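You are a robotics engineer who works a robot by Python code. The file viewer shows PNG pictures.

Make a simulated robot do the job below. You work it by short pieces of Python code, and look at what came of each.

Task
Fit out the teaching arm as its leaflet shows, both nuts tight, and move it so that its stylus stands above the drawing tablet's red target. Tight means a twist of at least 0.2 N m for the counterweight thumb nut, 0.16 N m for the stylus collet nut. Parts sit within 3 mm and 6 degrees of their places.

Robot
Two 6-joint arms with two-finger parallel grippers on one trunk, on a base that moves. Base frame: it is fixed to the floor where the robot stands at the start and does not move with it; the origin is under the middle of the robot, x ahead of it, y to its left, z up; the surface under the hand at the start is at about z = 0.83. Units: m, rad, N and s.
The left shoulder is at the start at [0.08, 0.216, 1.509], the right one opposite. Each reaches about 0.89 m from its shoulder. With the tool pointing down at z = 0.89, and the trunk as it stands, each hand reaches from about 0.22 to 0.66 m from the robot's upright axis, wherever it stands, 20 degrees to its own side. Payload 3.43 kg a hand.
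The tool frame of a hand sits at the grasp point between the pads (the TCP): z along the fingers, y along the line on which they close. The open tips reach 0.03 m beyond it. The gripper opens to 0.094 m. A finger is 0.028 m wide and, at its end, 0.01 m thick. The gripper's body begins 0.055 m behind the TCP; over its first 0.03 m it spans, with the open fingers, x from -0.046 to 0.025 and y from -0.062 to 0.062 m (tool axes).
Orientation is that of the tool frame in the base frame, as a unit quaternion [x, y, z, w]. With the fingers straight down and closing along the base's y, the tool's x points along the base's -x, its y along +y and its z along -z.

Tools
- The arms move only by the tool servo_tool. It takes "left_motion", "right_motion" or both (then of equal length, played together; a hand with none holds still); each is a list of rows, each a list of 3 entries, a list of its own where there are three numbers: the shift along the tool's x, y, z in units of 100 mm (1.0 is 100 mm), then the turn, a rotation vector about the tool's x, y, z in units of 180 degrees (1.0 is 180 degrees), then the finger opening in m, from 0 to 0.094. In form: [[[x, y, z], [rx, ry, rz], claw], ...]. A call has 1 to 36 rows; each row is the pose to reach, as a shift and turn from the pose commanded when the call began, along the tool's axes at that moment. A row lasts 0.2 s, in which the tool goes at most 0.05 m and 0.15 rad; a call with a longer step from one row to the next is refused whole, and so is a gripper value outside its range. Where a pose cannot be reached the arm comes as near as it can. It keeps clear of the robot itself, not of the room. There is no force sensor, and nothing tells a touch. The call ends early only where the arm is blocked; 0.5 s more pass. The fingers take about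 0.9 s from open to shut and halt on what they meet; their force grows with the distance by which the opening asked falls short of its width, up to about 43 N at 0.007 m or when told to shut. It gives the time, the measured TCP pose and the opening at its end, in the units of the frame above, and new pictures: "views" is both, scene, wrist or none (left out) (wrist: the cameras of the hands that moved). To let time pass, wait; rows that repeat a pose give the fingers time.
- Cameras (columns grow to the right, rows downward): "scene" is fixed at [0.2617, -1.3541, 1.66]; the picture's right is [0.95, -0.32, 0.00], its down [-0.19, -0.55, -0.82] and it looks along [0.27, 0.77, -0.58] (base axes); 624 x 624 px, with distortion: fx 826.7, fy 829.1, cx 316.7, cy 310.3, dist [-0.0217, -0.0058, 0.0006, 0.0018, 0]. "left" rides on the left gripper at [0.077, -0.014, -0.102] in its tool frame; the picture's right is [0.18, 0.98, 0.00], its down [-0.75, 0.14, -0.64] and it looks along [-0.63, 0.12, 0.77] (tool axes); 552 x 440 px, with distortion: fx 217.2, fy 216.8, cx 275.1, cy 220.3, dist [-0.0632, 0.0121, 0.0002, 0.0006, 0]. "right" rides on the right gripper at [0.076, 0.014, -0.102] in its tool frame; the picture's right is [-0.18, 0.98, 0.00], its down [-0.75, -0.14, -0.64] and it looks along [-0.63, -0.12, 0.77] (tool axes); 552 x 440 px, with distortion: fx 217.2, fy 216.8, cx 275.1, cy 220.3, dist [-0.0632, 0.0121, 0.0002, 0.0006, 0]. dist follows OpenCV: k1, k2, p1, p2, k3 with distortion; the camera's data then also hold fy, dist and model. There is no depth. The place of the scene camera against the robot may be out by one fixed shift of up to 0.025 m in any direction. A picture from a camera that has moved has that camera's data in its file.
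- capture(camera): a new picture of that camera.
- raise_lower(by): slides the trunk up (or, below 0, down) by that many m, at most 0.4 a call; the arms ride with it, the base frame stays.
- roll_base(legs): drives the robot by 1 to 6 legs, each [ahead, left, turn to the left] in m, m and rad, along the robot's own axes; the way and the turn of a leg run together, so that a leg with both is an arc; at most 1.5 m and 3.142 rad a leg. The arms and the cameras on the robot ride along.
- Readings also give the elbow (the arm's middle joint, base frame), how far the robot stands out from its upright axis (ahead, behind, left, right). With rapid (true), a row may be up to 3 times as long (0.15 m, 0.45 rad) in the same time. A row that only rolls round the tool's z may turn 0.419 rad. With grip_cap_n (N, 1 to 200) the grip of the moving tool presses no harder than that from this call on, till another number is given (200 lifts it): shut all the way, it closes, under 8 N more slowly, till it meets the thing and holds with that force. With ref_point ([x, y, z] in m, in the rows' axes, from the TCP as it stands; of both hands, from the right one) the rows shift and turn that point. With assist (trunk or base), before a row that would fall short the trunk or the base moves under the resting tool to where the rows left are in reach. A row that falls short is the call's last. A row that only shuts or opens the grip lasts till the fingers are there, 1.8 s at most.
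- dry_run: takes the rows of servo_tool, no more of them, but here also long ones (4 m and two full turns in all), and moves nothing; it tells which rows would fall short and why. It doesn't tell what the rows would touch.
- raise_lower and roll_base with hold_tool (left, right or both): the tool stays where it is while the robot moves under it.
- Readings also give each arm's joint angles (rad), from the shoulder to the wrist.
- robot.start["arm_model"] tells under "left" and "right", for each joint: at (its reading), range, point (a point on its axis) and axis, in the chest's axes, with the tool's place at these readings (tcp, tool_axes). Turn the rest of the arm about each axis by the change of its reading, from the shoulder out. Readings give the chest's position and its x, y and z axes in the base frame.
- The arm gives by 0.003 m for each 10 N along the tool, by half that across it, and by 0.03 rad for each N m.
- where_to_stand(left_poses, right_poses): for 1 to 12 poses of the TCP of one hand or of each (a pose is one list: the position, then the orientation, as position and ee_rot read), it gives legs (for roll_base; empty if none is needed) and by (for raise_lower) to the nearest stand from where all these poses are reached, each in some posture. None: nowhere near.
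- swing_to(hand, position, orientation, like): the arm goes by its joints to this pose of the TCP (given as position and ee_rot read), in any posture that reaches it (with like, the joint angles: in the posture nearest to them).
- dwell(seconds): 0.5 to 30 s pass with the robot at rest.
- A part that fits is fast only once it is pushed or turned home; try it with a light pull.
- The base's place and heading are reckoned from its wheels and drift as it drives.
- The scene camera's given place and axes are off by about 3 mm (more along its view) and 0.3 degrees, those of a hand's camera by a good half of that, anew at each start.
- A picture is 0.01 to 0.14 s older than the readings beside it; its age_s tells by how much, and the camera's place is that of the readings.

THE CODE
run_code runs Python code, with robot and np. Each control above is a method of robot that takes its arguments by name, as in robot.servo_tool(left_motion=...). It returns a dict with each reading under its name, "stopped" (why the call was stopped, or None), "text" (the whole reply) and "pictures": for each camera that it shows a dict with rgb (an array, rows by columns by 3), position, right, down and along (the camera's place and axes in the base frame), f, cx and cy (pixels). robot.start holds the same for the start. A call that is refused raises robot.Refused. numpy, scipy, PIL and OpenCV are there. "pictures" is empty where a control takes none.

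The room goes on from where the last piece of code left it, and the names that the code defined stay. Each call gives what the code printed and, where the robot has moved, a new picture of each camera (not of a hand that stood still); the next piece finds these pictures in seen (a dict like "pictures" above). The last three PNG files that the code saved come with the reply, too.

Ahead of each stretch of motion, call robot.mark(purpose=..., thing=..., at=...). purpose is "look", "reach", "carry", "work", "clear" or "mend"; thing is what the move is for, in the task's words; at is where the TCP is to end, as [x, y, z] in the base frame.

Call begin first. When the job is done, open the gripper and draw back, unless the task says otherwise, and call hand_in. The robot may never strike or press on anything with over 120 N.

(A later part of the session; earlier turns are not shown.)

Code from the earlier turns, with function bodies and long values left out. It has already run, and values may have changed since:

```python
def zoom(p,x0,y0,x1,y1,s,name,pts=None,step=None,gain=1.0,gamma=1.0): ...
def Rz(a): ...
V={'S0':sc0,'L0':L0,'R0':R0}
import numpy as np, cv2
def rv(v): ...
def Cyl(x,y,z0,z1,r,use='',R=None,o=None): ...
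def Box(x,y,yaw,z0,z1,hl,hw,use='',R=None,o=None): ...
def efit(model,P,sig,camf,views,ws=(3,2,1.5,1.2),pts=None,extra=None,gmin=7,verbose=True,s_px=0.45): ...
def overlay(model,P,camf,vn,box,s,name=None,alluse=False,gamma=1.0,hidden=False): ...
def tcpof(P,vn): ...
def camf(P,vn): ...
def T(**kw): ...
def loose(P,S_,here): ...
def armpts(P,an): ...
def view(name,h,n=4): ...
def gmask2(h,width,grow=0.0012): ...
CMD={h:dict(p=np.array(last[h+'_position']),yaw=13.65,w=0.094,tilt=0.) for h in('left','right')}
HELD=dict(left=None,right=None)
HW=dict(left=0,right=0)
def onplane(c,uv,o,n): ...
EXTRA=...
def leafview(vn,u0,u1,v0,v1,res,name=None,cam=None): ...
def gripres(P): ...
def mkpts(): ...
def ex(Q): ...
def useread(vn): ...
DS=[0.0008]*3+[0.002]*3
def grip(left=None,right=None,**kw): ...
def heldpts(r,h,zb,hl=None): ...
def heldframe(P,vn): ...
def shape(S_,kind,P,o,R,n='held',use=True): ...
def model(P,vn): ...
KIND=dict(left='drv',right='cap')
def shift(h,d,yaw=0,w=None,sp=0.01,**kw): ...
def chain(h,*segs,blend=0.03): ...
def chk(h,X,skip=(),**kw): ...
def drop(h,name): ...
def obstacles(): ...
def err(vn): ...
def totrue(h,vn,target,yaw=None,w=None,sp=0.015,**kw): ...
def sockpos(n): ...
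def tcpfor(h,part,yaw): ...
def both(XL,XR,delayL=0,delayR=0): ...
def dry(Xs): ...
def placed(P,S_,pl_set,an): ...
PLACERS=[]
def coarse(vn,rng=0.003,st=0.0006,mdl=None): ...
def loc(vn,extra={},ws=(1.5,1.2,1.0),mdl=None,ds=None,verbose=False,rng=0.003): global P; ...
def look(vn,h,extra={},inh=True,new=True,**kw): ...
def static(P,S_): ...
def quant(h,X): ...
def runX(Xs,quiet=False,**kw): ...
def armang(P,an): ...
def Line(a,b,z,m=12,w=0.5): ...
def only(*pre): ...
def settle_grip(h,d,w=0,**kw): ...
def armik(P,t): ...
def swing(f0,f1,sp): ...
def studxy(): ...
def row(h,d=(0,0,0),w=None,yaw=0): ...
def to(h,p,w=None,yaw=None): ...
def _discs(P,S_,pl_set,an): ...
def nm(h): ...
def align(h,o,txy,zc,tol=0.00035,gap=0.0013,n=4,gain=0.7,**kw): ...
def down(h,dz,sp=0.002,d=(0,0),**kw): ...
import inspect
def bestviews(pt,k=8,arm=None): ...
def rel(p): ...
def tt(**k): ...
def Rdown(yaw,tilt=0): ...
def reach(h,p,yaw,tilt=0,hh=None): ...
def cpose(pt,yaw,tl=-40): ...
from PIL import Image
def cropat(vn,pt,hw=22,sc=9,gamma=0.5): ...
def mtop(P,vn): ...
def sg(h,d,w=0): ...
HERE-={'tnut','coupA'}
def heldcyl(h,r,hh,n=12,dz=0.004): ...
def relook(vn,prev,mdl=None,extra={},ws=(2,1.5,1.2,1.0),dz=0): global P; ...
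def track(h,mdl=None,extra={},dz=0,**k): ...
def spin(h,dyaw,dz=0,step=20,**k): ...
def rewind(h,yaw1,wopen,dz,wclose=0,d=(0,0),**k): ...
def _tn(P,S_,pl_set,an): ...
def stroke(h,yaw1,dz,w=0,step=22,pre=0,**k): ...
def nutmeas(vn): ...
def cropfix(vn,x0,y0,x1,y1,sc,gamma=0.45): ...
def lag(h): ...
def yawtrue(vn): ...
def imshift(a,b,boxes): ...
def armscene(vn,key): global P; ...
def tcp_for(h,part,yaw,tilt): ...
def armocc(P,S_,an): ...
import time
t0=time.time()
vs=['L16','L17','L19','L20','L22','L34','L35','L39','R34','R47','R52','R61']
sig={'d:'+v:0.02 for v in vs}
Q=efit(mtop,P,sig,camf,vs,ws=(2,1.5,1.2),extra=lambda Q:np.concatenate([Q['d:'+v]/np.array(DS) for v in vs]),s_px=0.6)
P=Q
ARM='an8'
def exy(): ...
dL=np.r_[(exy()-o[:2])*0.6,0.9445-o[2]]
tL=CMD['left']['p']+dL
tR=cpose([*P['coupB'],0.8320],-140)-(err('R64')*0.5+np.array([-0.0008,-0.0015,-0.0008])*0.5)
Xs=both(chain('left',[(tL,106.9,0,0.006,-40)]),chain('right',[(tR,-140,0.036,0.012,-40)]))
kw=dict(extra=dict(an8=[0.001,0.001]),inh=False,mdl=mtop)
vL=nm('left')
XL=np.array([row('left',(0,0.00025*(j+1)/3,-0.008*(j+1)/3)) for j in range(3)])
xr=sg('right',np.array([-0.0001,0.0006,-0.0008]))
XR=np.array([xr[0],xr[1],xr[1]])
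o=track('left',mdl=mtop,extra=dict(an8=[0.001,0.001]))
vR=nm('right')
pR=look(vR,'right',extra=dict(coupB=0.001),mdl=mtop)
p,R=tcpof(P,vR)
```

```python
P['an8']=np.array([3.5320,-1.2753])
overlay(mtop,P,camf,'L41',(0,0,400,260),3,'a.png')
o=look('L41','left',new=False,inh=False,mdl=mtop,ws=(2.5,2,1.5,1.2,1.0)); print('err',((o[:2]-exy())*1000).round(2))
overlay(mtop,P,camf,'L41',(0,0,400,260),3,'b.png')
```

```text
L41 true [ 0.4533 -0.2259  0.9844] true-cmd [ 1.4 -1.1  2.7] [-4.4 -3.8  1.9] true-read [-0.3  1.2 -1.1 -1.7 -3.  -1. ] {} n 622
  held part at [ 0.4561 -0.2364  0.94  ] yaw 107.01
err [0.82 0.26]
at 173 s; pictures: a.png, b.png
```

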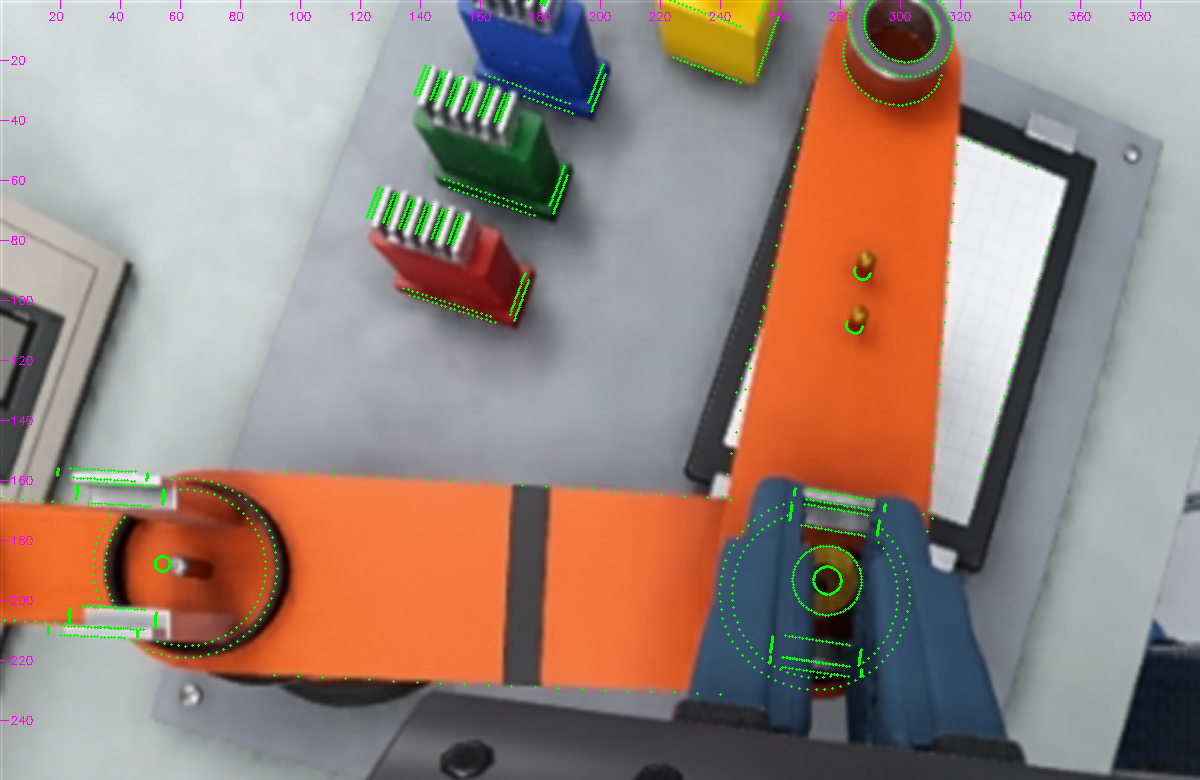

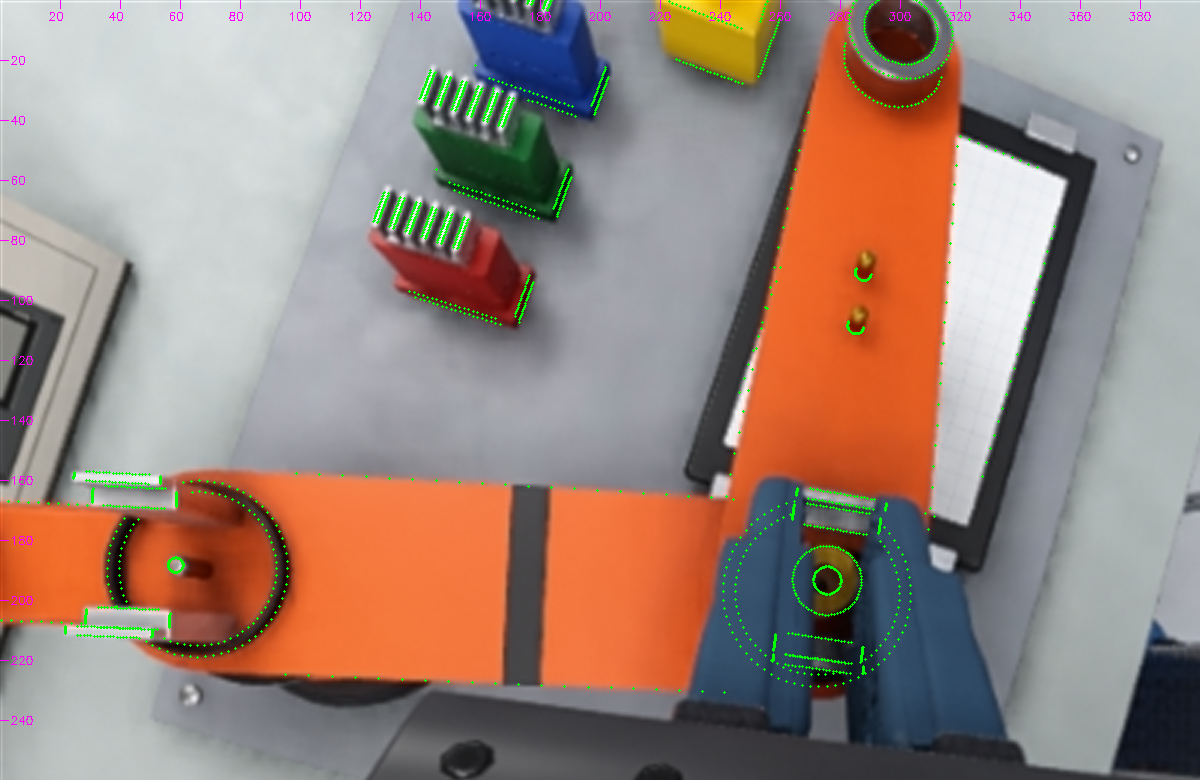

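```python
def track(h,mdl=None,extra={},dz=0,**k):
    global P
    prev=[v for v in V if v[0]==h[0].upper()][-1]; vn=nm(h); view(vn,h); V[vn]['held']=KIND[h]
    P0={k_:np.copy(v_) for k_,v_ in P.items()}; res_=[]
    import io,contextlib
    for mode in(0,1):
        P={k_:(np.copy(v_) if np.ndim(v_) else float(v_)) for k_,v_ in P0.items()}; f=io.StringIO()
        with contextlib.redirect_stdout(f):
            if mode==0: loc(vn,extra,ws=(2.5,2,1.5,1.2,1.0),mdl=mdl)
            else: relook(vn,prev,mdl,extra,dz=dz,ws=(2.5,2,1.5,1.2,1.0))
        res_.append((sum(len(o[1]) for o in efit.obs[vn]),mode,P,[l_ for l_ in f.getvalue().split('\n') if l_.startswith(vn)][-1]))
    res_.sort(key=lambda r_:(-r_[0],r_[1])); P=res_[0][2]; print(res_[0][3],{k_:np.round(P[k_],4) for k_ in extra} if res_[0][1] else '','| other n',res_[1][0])
    o=heldframe(P,vn)[0] if KIND[h] else tcpof(P,vn)[0]; print('   held/tcp',o.round(4)); return o
HERE-={'coupB'}; KIND['right']='coup'; P['in_right']=np.array([-0.0188,0.0002,0.040,0,np.radians(40),0]); HW['right']=0.015; HELD['right']=heldcyl('right',0.008,0.0205)
down('left',0.0,d=(-0.001,-0.0002))
o=track('left',mdl=mtop); print('err',((o[:2]-exy())*1000).round(2))
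```

```text
t 173.5 stopped None trunk 0.075
L cmd [ 0.4509 -0.225   0.9817] yaw 106.9 | meas-cmd mm [ 2.6 -2.2  4.4] mrad [-0.8 -4.6  4.4] w 0.0146
R cmd [ 0.8824 -0.5021  0.862 ] yaw -140.0 | meas-cmd mm [-0.5 -1.8 -1.1] mrad [ 1.4 -1.4  4. ] w 0.0144
L42 true [ 0.4531 -0.226   0.9845] true-cmd [ 2.2 -1.   2.8] [-2.1 -6.8  3.3] true-read [-0.4  1.2 -1.1 -1.3 -2.3 -1.1] {} n 624  | other n 624
   held/tcp [ 0.456  -0.2364  0.9401]
err [0.79 0.25]
at 174 s; pictures: scene
```

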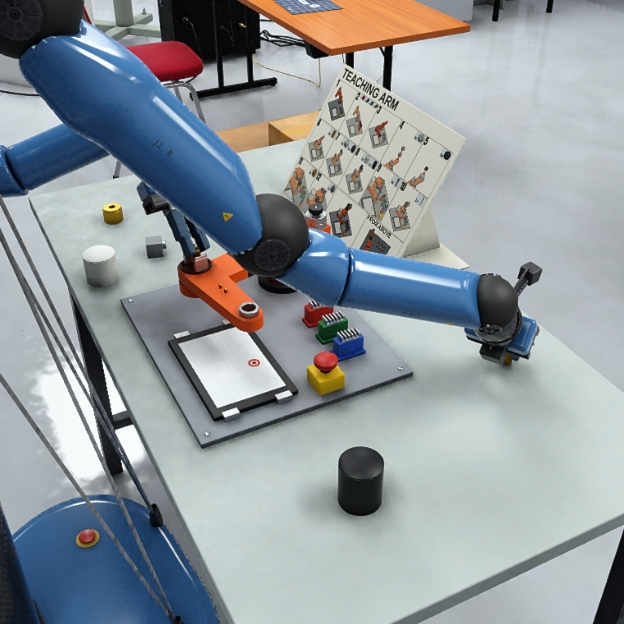

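```python
down('left',-0.0012,d=(-0.0002,0))
o=track('left',mdl=mtop); print('err',((o[:2]-exy())*1000).round(2))
```

```text
t 174.1 stopped None trunk 0.075
L cmd [ 0.4507 -0.225   0.9829] yaw 106.9 | meas-cmd mm [ 2.5 -2.   3.1] mrad [-0.7 -2.3  1.9] w 0.0146
R cmd [ 0.8824 -0.5021  0.862 ] yaw -140.0 | meas-cmd mm [ 0.6 -2.2  0.2] mrad [ 3.2 -0.8  4.7] w 0.0144
L43 true [ 0.4528 -0.2257  0.9844] true-cmd [ 2.1 -0.8  1.5] [-2.6 -4.9  2.4] true-read [-0.4  1.3 -1.1 -2.  -2.5  0.5] n 619 {} | other n 618
   held/tcp [ 0.4556 -0.2362  0.94  ]
err [0.39 0.52]
at 174 s; pictures: scene
```

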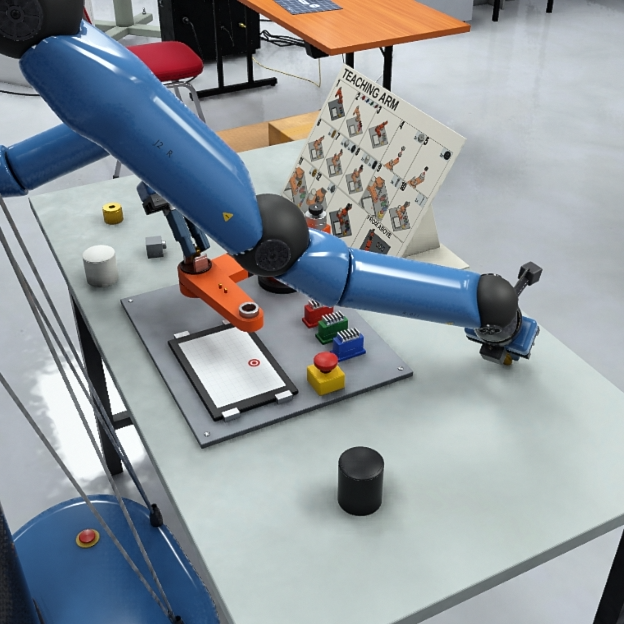

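```python
Image.fromarray(np.hstack([cropfix(v,262,160,292,235,10,0.55) for v in ('L39','L40','L41','L43')])).save('a.png')
for v in('L39','L40','L41','L42','L43'):
    Q=efit(only('zzz'),P,{'in_left':[0.001,0.001,1e-5,1e-5,1e-5,1e-5]},camf,[v],ws=(1.5,1.2),verbose=False) if 0 else efit(lambda P_,vn:{k:(s_ if k.startswith('held') else dict(s_,use='')) for k,s_ in mtop(P_,vn).items()},P,{'in_left':[0.001,0.001,1e-5,1e-5,1e-5,1e-5]},camf,[v],ws=(1.5,1.2),verbose=False)
    print(v,(Q['in_left'][:3]*1000).round(2),[len(o_[1]) for o_ in efit.obs[v]])
```

```text
L39 [-20.59   0.6   40.9 ] [9, 16]
L40 [-20.48   0.59  40.9 ] [10, 15]
L41 [-20.37   0.46  40.9 ] [11, 15]
L42 [-20.41   0.42  40.9 ] [10, 15]
L43 [-20.34   0.39  40.9 ] [11, 15]
at 174 s; pictures: a.png
```

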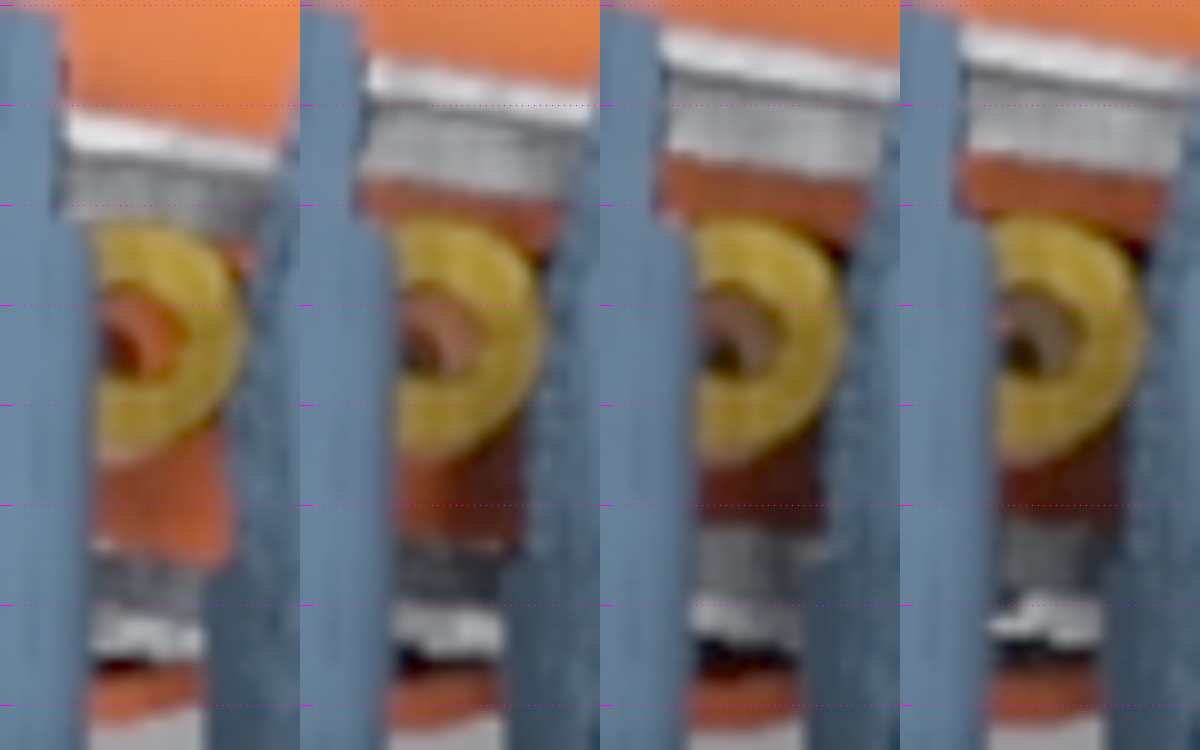

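```python
down('left',0.0,d=(-0.0001,-0.0008))
o=track('left',mdl=mtop); print('err',((o[:2]-exy())*1000).round(2))
```

```text
t 174.6 stopped None trunk 0.075
L cmd [ 0.4506 -0.2258  0.9829] yaw 106.9 | meas-cmd mm [ 2.1 -1.1  1. ] mrad [3.1 2.7 1.8] w 0.0146
R cmd [ 0.8824 -0.5021  0.862 ] yaw -140.0 | meas-cmd mm [ 0.6 -2.3  0.2] mrad [ 3.2 -0.8  4.7] w 0.0144
L44 true [ 0.4519 -0.2269  0.9824] true-cmd [ 1.3 -1.2 -0.5] [ 1.1 -0.5  2.2] true-read [-0.8 -0.  -1.  -2.  -3.2  0.3] {} n 603  | other n 464
   held/tcp [ 0.4546 -0.2372  0.9379]
err [-0.7  -0.54]
at 175 s; pictures: scene
```

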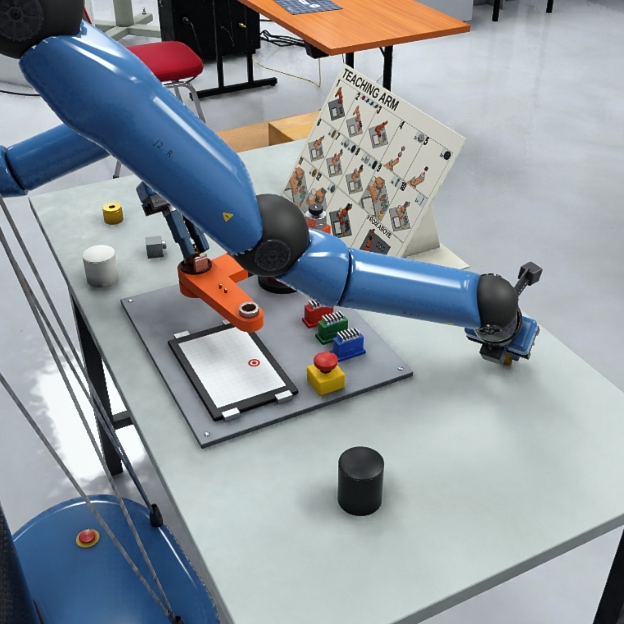

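```python
robot.mark(purpose='work',thing='brass coupling on the elbow shaft',at=(CMD['left']['p']-[0,0,0.007]).tolist())
runX({'left':np.array([row('left',(0.0006,0.0004,-0.002)),row('left',(0.0007,0.0004,-0.0045)),row('left',(0.0007,0.0003,-0.007)),row('left',(0.0007,0.0002,-0.009))])})
o=track('left',mdl=mtop,dz=0.002); print('err',((o[:2]-exy())*1000).round(2))
```

```text
t 175.5 stopped None trunk 0.075
L cmd [ 0.4513 -0.2256  0.9739] yaw 106.9 | meas-cmd mm [ 1.9 -1.3  5.1] mrad [-3.7 -0.1  0.8] w 0.0146
R cmd [ 0.8824 -0.5021  0.862 ] yaw -140.0 | meas-cmd mm [ 0.1 -2.2  0.2] mrad [ 1.4 -1.4  4. ] w 0.0144
L45 true [ 0.452  -0.2265  0.9767] true-cmd [ 0.7 -0.9  2.8] [-4.1 -3.9  1.8] true-read [-1.2  0.4 -1.8 -0.4 -3.8  1. ] {} n 585  | other n 585
   held/tcp [ 0.4548 -0.237   0.9323]
err [-0.48 -0.33]
at 176 s; pictures: scene, left
```

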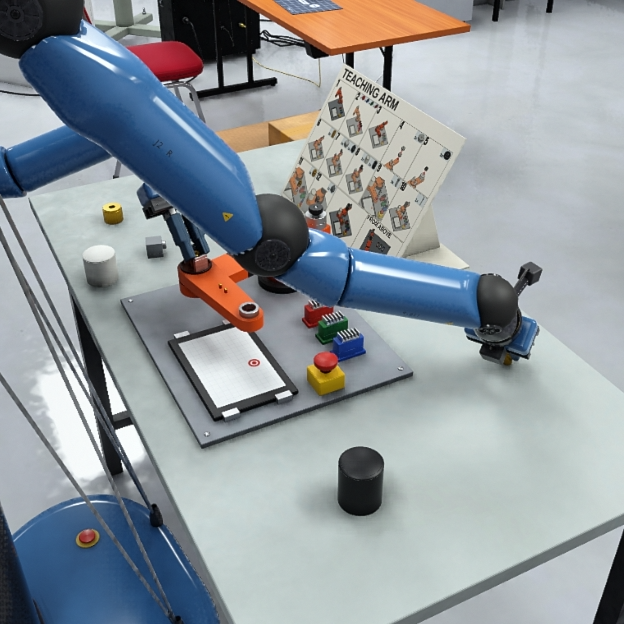

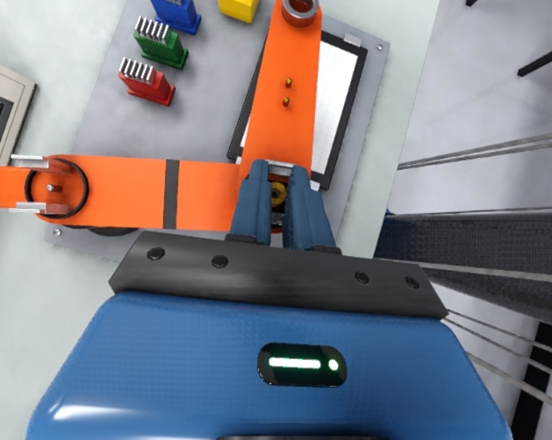

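```python
down('left',0.0025,sp=0.0025,d=(0.0001,-0.0002))
o=track('left',mdl=mtop,dz=0.002); print('err',((o[:2]-exy())*1000).round(2))
Image.fromarray(np.hstack([cropfix(v,255,150,300,235,9,0.55) for v in ('L44','L45','L46')])).save('a.png')
```

```text
t 176.0 stopped None trunk 0.075
L cmd [ 0.4514 -0.2258  0.9714] yaw 106.9 | meas-cmd mm [ 0.8 -1.5  6.8] mrad [-11.2  -4.7   3.8] w 0.0146
R cmd [ 0.8824 -0.5021  0.862 ] yaw -140.0 | meas-cmd mm [-0.7 -1.9 -0.5] mrad [ 1.4 -1.4  4. ] w 0.0144
L46 true [ 0.4515 -0.2263  0.9757] true-cmd [ 0.  -0.6  4.3] [-11.6 -11.6   1.3] true-read [-0.7  1.  -2.  -0.4 -6.9 -2.5] n 578 {} | other n 576
   held/tcp [ 0.4546 -0.2372  0.9314]
err [-0.69 -0.49]
at 176 s; pictures: scene, a.png
```

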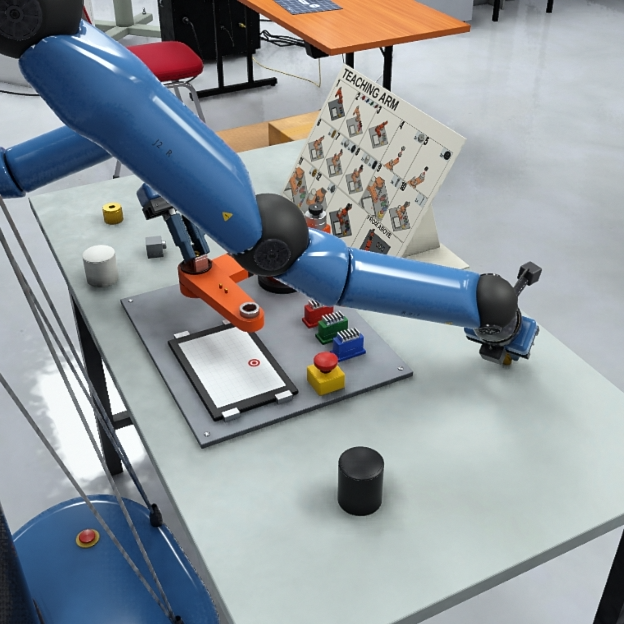

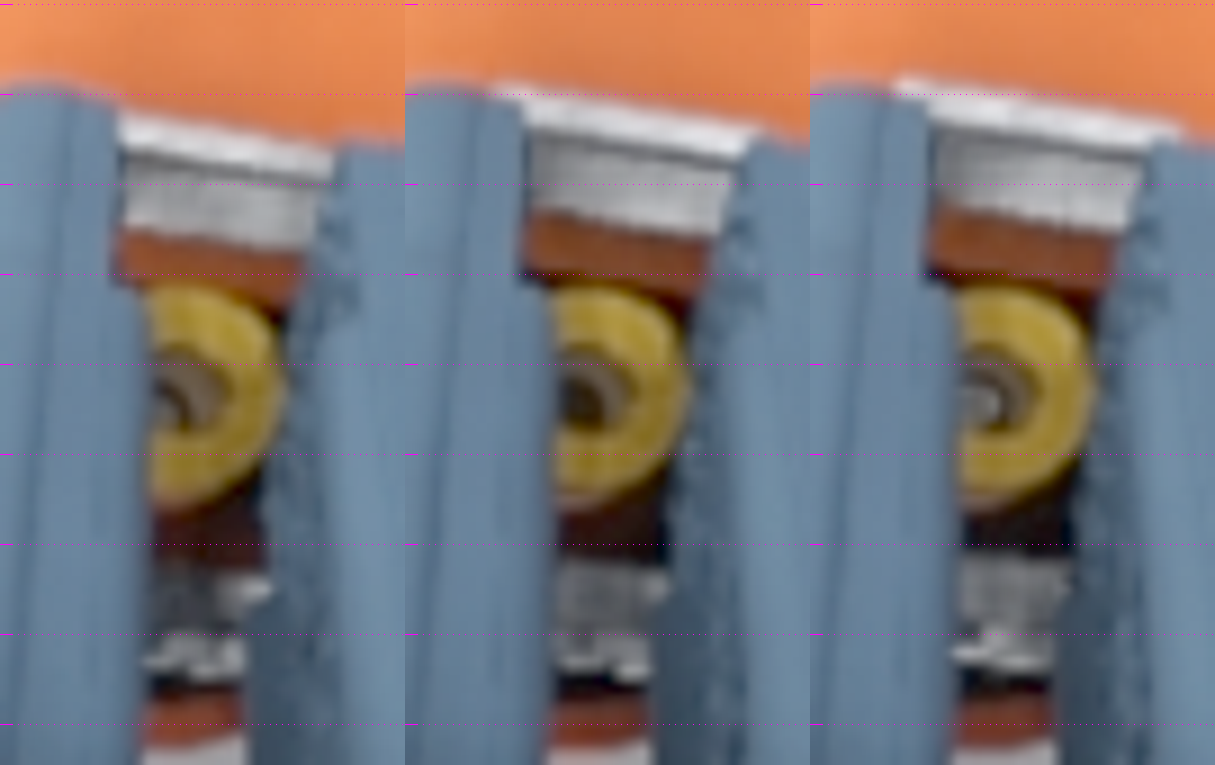

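```python
down('left',0.0018,sp=0.0025,d=(0.0002,-0.0002))
o=track('left',mdl=mtop,dz=0.002); print('err',((o[:2]-exy())*1000).round(2))
```

```text
t 176.6 stopped None trunk 0.075
L cmd [ 0.4516 -0.226   0.9696] yaw 106.9 | meas-cmd mm [ 0.5 -1.2  8.3] mrad [-12.3  -6.3   4.2] w 0.0146
R cmd [ 0.8824 -0.5021  0.862 ] yaw -140.0 | meas-cmd mm [-0.8 -2.1 -0.5] mrad [ 1.4 -1.4  4. ] w 0.0144
L47 true [ 0.4512 -0.2263  0.9754] true-cmd [-0.4 -0.3  5.8] [-15.9 -14.5   2.2] true-read [-0.9  0.9 -2.  -3.6 -8.3 -1.9] {} n 578  | other n 578
   held/tcp [ 0.4545 -0.2373  0.9312]
err [-0.8  -0.63]
at 177 s; pictures: scene
```

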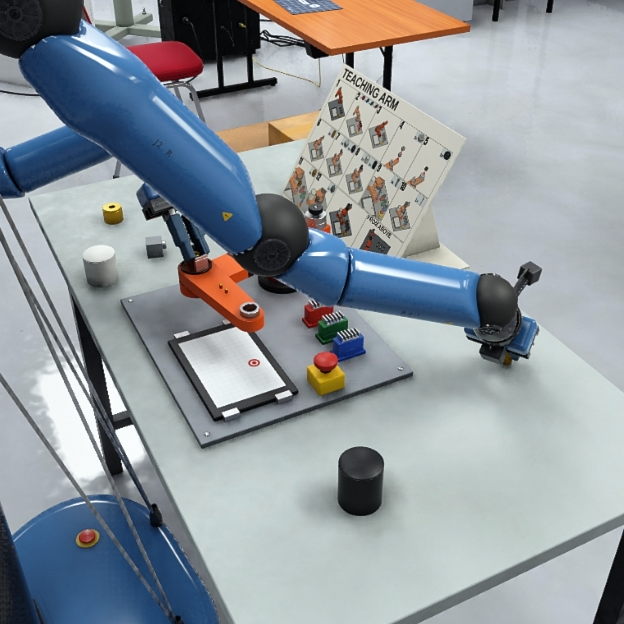

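```python
def _coups(P,S_,pl_set,an):
    s,e,t,d1,d2=armpts(P,armang(P,an))
    if 'coupE' in pl_set: shape(S_,'coup',P,np.r_[e,P['arm'][5]],np.eye(3),'pcE'); S_['pcE']['use']='t'
    if 'coupS' in pl_set: shape(S_,'coup',P,np.r_[s,P['arm'][4]],np.eye(3),'pcS'); S_['pcS']['use']='t'
PLACERS.append(_coups)
robot.mark(purpose='clear',thing='brass coupling on the elbow shaft',at=(CMD['left']['p']+[0,0,0.04]).tolist())
runX({'left':sg('left',np.array([-0.0002,0.0004,0.006]),0.028)}); drop('left','coupE')
p=track('left',mdl=mtop,extra=dict(an8=[0.002,0.002],eoff=0.001),dz=-0.006)
overlay(mtop,P,camf,'L48',(225,140,335,250),8,'a.png',gamma=0.7)
bestviews(np.r_[0.55,0.25,0.87],16)
zoom(V['L4'],380,0,552,200,5,'b.png',step=10,gamma=0.7)
zoom(V['L2'],360,40,500,190,6,'c.png',step=10,gamma=0.7)
```

```text
t 177.4 stopped None trunk 0.075
L cmd [ 0.4514 -0.2256  0.9756] yaw 106.9 | meas-cmd mm [ 0.7 -3.4  2.1] mrad [-0.9 -0.4  7.2] w 0.0277
R cmd [ 0.8824 -0.5021  0.862 ] yaw -140.0 | meas-cmd mm [-0.5 -2.4 -0.6] mrad [ 3.2 -0.8  4.7] w 0.0144
L48 true [ 0.4505 -0.2276  0.9758] true-cmd [-0.9 -2.   0.2] [-2.8 -3.3  4.6] true-read [-1.6  1.4 -1.4 -1.9 -2.9 -2.6] {'an8': array([ 3.5376, -1.2689]), 'eoff': array([-0.0026, -0.0005])} n 641  | other n 468
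   held/tcp [ 0.4505 -0.2276  0.9758]
(np.float64(0.94), 'L24', [248.0, 324.0], [-0.182, -0.038, 0.083])
(np.float64(0.94), 'L25', [249.0, 327.0], [-0.183, -0.038, 0.08])
(np.float64(1.02), 'L23', [251.0, 283.0], [-0.181, -0.036, 0.123])
(np.float64(1.09), 'L4', [500.0, 94.0], [-0.144, -0.135, 0.129])
(np.float64(1.59), 'L2', [455.0, 99.0], [-0.124, -0.173, 0.273])
(np.float64(1.78), 'L0', [414.0, 163.0], [-0.098, -0.23, 0.296])
(np.float64(1.99), 'L11', [169.0, 378.0], [-0.153, -0.394, 0.089])
(np.float64(1.99), 'L12', [170.0, 378.0], [-0.153, -0.394, 0.089])
(np.float64(2.04), 'L10', [177.0, 348.0], [-0.151, -0.395, 0.131])
(np.float64(2.19), 'S0', [192.0, 167.0], [-0.28, -1.615, 0.772])
(np.float64(2.19), 'S1', [192.0, 167.0], [-0.28, -1.615, 0.772])
(np.float64(2.19), 'S10', [192.0, 167.0], [-0.28, -1.615, 0.772])
(np.float64(2.19), 'S11', [192.0, 167.0], [-0.28, -1.615, 0.772])
(np.float64(2.19), 'S12', [192.0, 167.0], [-0.28, -1.615, 0.772])
(np.float64(2.19), 'S13', [192.0, 167.0], [-0.28, -1.615, 0.772])
(np.float64(2.19), 'S14', [192.0, 167.0], [-0.28, -1.615, 0.772])
at 177 s; pictures: scene, left, a.png, b.png, c.png
```

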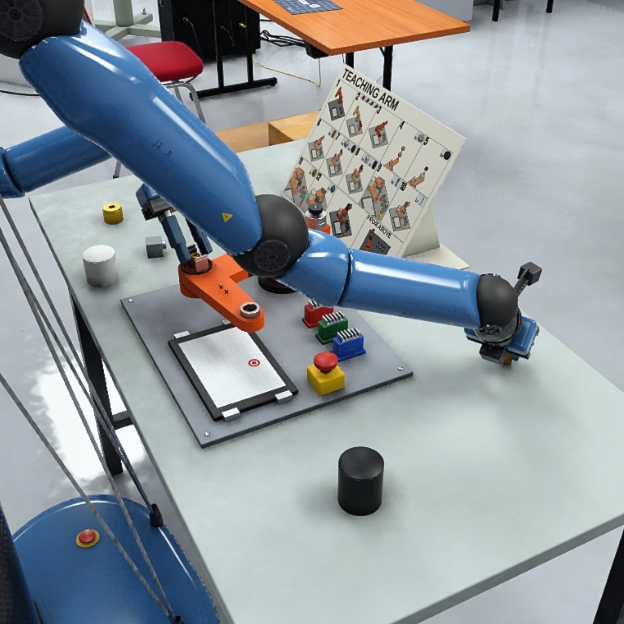

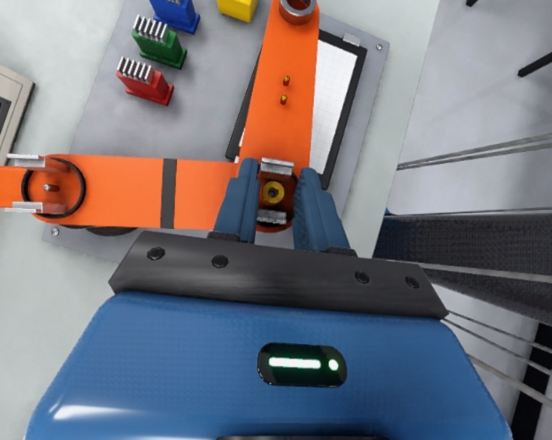

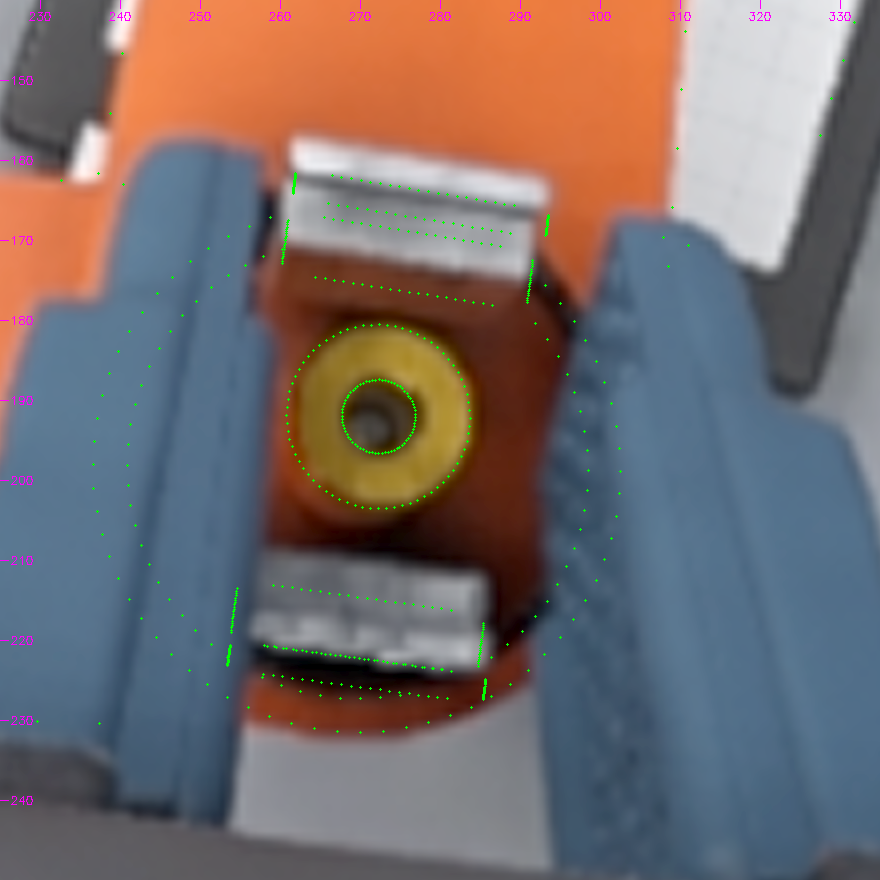

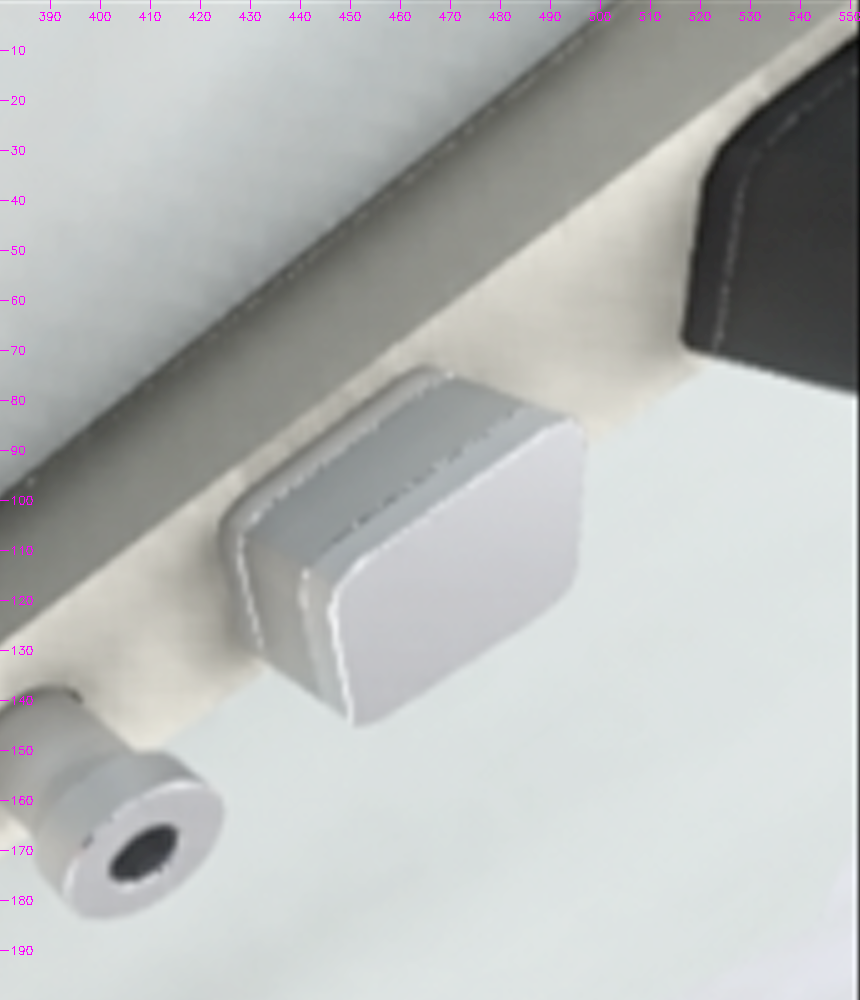

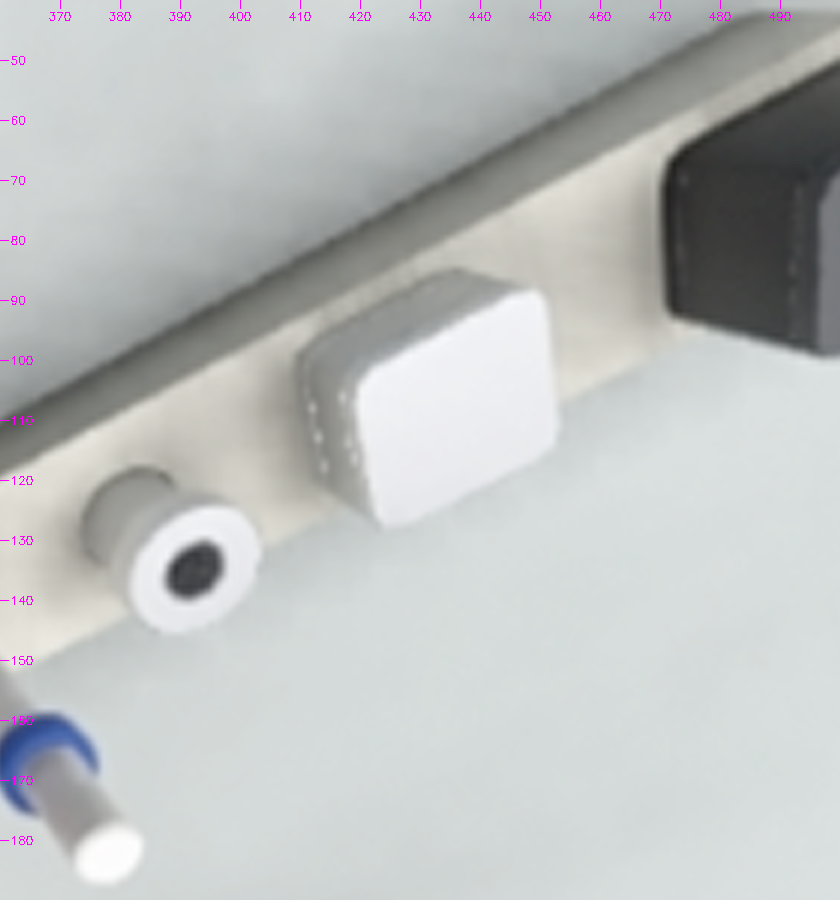

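```python
P['eoff']=np.zeros(2); P['an9']=np.array([3.5320,-1.2753]); P['an8']=np.array([3.5320,-1.2753]); ARM='an9'; V['L48']['arm']='an9'
look('L48','left',new=False,mdl=mtop,extra=dict(an9=[0.005,0.005]),ws=(2.5,2,1.5,1.2,1.0))
overlay(mtop,P,camf,'L48',(225,140,335,250),6,'a.png',gamma=0.7)
zoom(V['L0'],340,110,460,220,8,'b.png',step=10,gamma=0.7)
view('S15','scene',8)
zoom(V['S1'],160,130,240,230,10,'c.png',step=10,gamma=0.7)
for a,b in(((447,117),(419.5,102.5)),((495,83),(450,88)),((495,119),(453,115)),((451,145),(424,129))): print(T(L4=a,L2=b))
print('collet',T(L4=(408.7,170.5),L2=(392.3,135)))
```

```text
L48 true [ 0.4508 -0.2278  0.976 ] true-cmd [-0.7 -2.3  0.4] [-2.4 -1.3  5.7] true-read [-1.3  1.2 -1.2 -1.5 -0.9 -1.5] {'an9': array([ 3.5396, -1.2667])} n 663
(array([0.5368, 0.2075, 0.8757]), np.float64(0.5))
(array([0.5347, 0.2417, 0.8732]), np.float64(0.5))
(array([0.5665, 0.2458, 0.8752]), np.float64(0.5))
(array([0.5731, 0.2147, 0.8712]), np.float64(0.1))
collet (array([0.56  , 0.1723, 0.8827]), np.float64(0.2))
at 177 s; pictures: a.png, b.png, c.png
```

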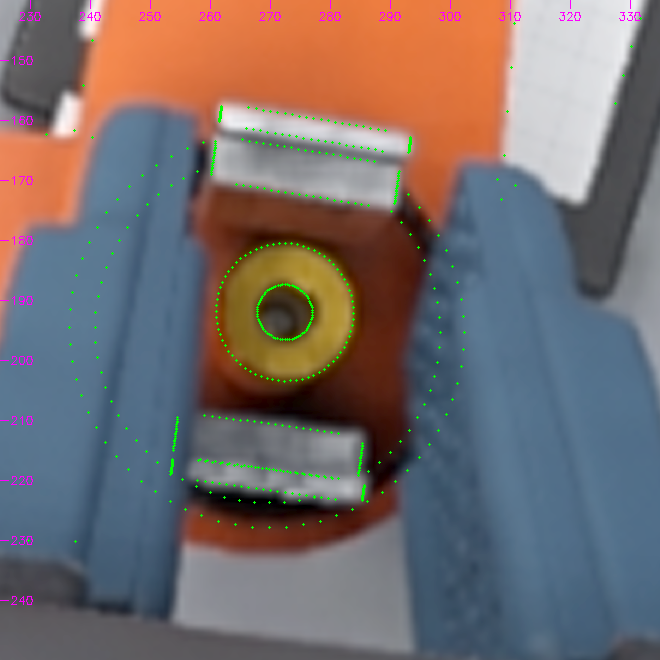

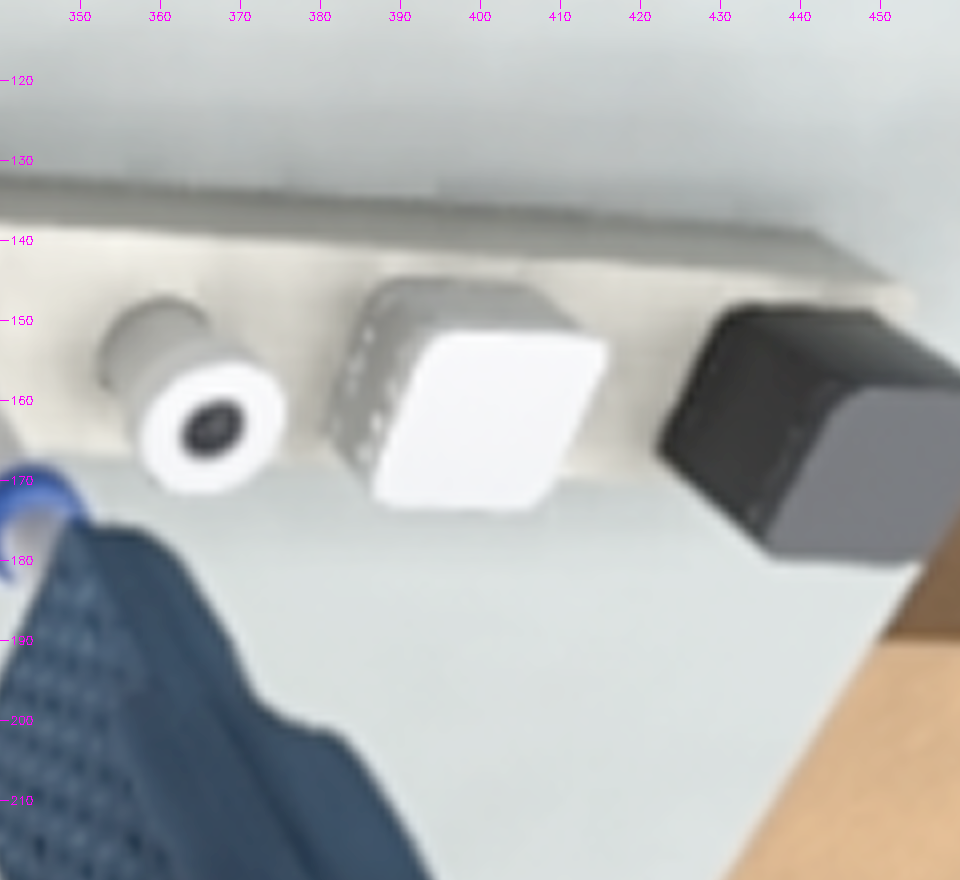

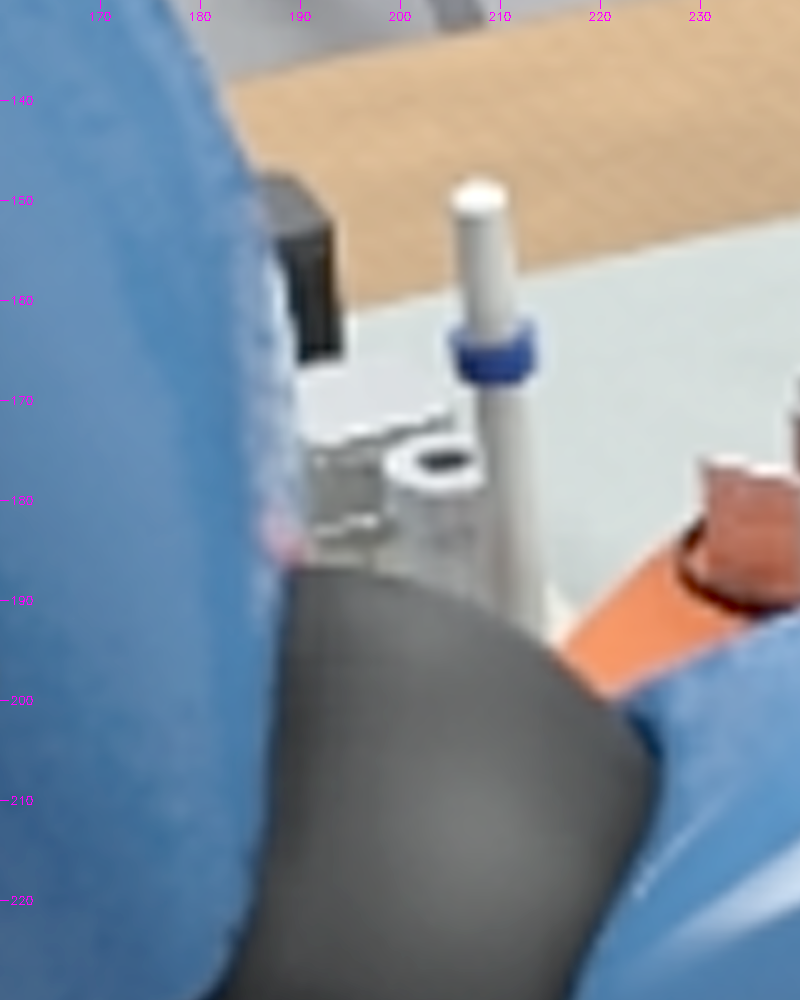

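```python
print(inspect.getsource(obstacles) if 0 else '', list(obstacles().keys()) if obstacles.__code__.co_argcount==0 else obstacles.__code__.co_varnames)
print(obstacles().get('rack'))
P['zr']=0.8475; P['wm']=np.array([0.5528,0.2275,np.radians(8)]); P['bm']=np.array([0.5435,0.2925,np.radians(8)]); P['mot']=np.array([0.0175,0.027,0.0175,0.040])
P['col']=np.array([0.56,0.1723]); P['cold']=np.array([0.0125,0.8827,0.008,0.010,0.0055]); P['sty']=np.array([0.5655,0.125,0,0]); P['styd']=np.array([0.005,0.962,0.008,0.922,0.931])
def motor(S_,n,o,R,hw,h,u='t'):
    S_[n]=dict(Box(0,0,0,0,h,hw,hw,u,R,o),sides=(0,1,2,3),m=8)
_loose=loose
def loose(P,S_,here):
    _loose(P,S_,here); z=P['zr']
    if 'wmot' in here: motor(S_,'wmot',np.r_[P['wm'][:2],z],Rz(P['wm'][2]),*P['mot'][:2],'t')
    if 'bmot' in here: motor(S_,'bmot',np.r_[P['bm'][:2],z],Rz(P['bm'][2]),*P['mot'][2:],'t')
    if 'collet' in here:
        r,zt_,hh,rb,rh=P['cold']; S_['collet']=Cyl(*P['col'],zt_-hh,zt_,r,'t'); S_['colletb']=dict(Cyl(*P['col'],z,zt_-hh,rb,'sb'),w=0.5); S_['colleth']=dict(Cyl(*P['col'],zt_-1e-4,zt_,rh,'t'),n=16)
    if 'stylus' in here:
        r,zt_,rc,z0,z1=P['styd']; R=rv([P['sty'][2],P['sty'][3],0]); o=np.r_[P['sty'][:2],z]
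        S_['stylus']=dict(Cyl(0,0,0,z0-z,r,'s',R,o),m=10); S_['stylusc']=dict(Cyl(0,0,z0-z,z1-z,rc,'tb',R,o),n=24); S_['stylust']=dict(Cyl(0,0,z1-z,zt_-z,r,'ts',R,o),n=20)
new={'wmot','bmot','collet','stylus'}; HERE|=new
for v in V.values(): v['here']=set(v['here'])|new
EXTRA.clear()
overlay(model,P,camf,'L2',(340,40,530,200),5,'a.png',gamma=0.8)
overlay(model,P,camf,'L4',(280,0,552,260),4,'b.png',gamma=0.8)
overlay(model,P,camf,'R46',(0,170,130,300),7,'c.png',gamma=0.8)
```

```text
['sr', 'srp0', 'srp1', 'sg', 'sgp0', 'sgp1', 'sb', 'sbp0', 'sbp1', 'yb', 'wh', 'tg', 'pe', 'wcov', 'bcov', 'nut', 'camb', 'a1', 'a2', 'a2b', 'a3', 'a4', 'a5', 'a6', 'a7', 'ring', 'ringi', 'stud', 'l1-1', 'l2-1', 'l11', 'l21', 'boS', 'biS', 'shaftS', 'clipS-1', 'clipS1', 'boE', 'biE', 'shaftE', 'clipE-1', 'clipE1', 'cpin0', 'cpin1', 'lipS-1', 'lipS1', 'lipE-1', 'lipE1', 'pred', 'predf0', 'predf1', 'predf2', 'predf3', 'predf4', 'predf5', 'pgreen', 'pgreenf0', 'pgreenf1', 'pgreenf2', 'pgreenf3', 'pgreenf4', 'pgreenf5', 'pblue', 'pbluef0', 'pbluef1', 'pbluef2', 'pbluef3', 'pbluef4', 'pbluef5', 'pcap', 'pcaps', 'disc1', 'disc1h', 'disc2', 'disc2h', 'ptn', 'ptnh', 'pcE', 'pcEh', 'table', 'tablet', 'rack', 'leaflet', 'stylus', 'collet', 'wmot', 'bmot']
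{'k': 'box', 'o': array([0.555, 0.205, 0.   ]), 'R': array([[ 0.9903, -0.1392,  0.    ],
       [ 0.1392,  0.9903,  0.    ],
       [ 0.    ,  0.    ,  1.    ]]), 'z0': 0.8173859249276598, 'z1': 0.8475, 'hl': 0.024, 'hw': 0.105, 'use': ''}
at 177 s; pictures: a.png, b.png, c.png
```

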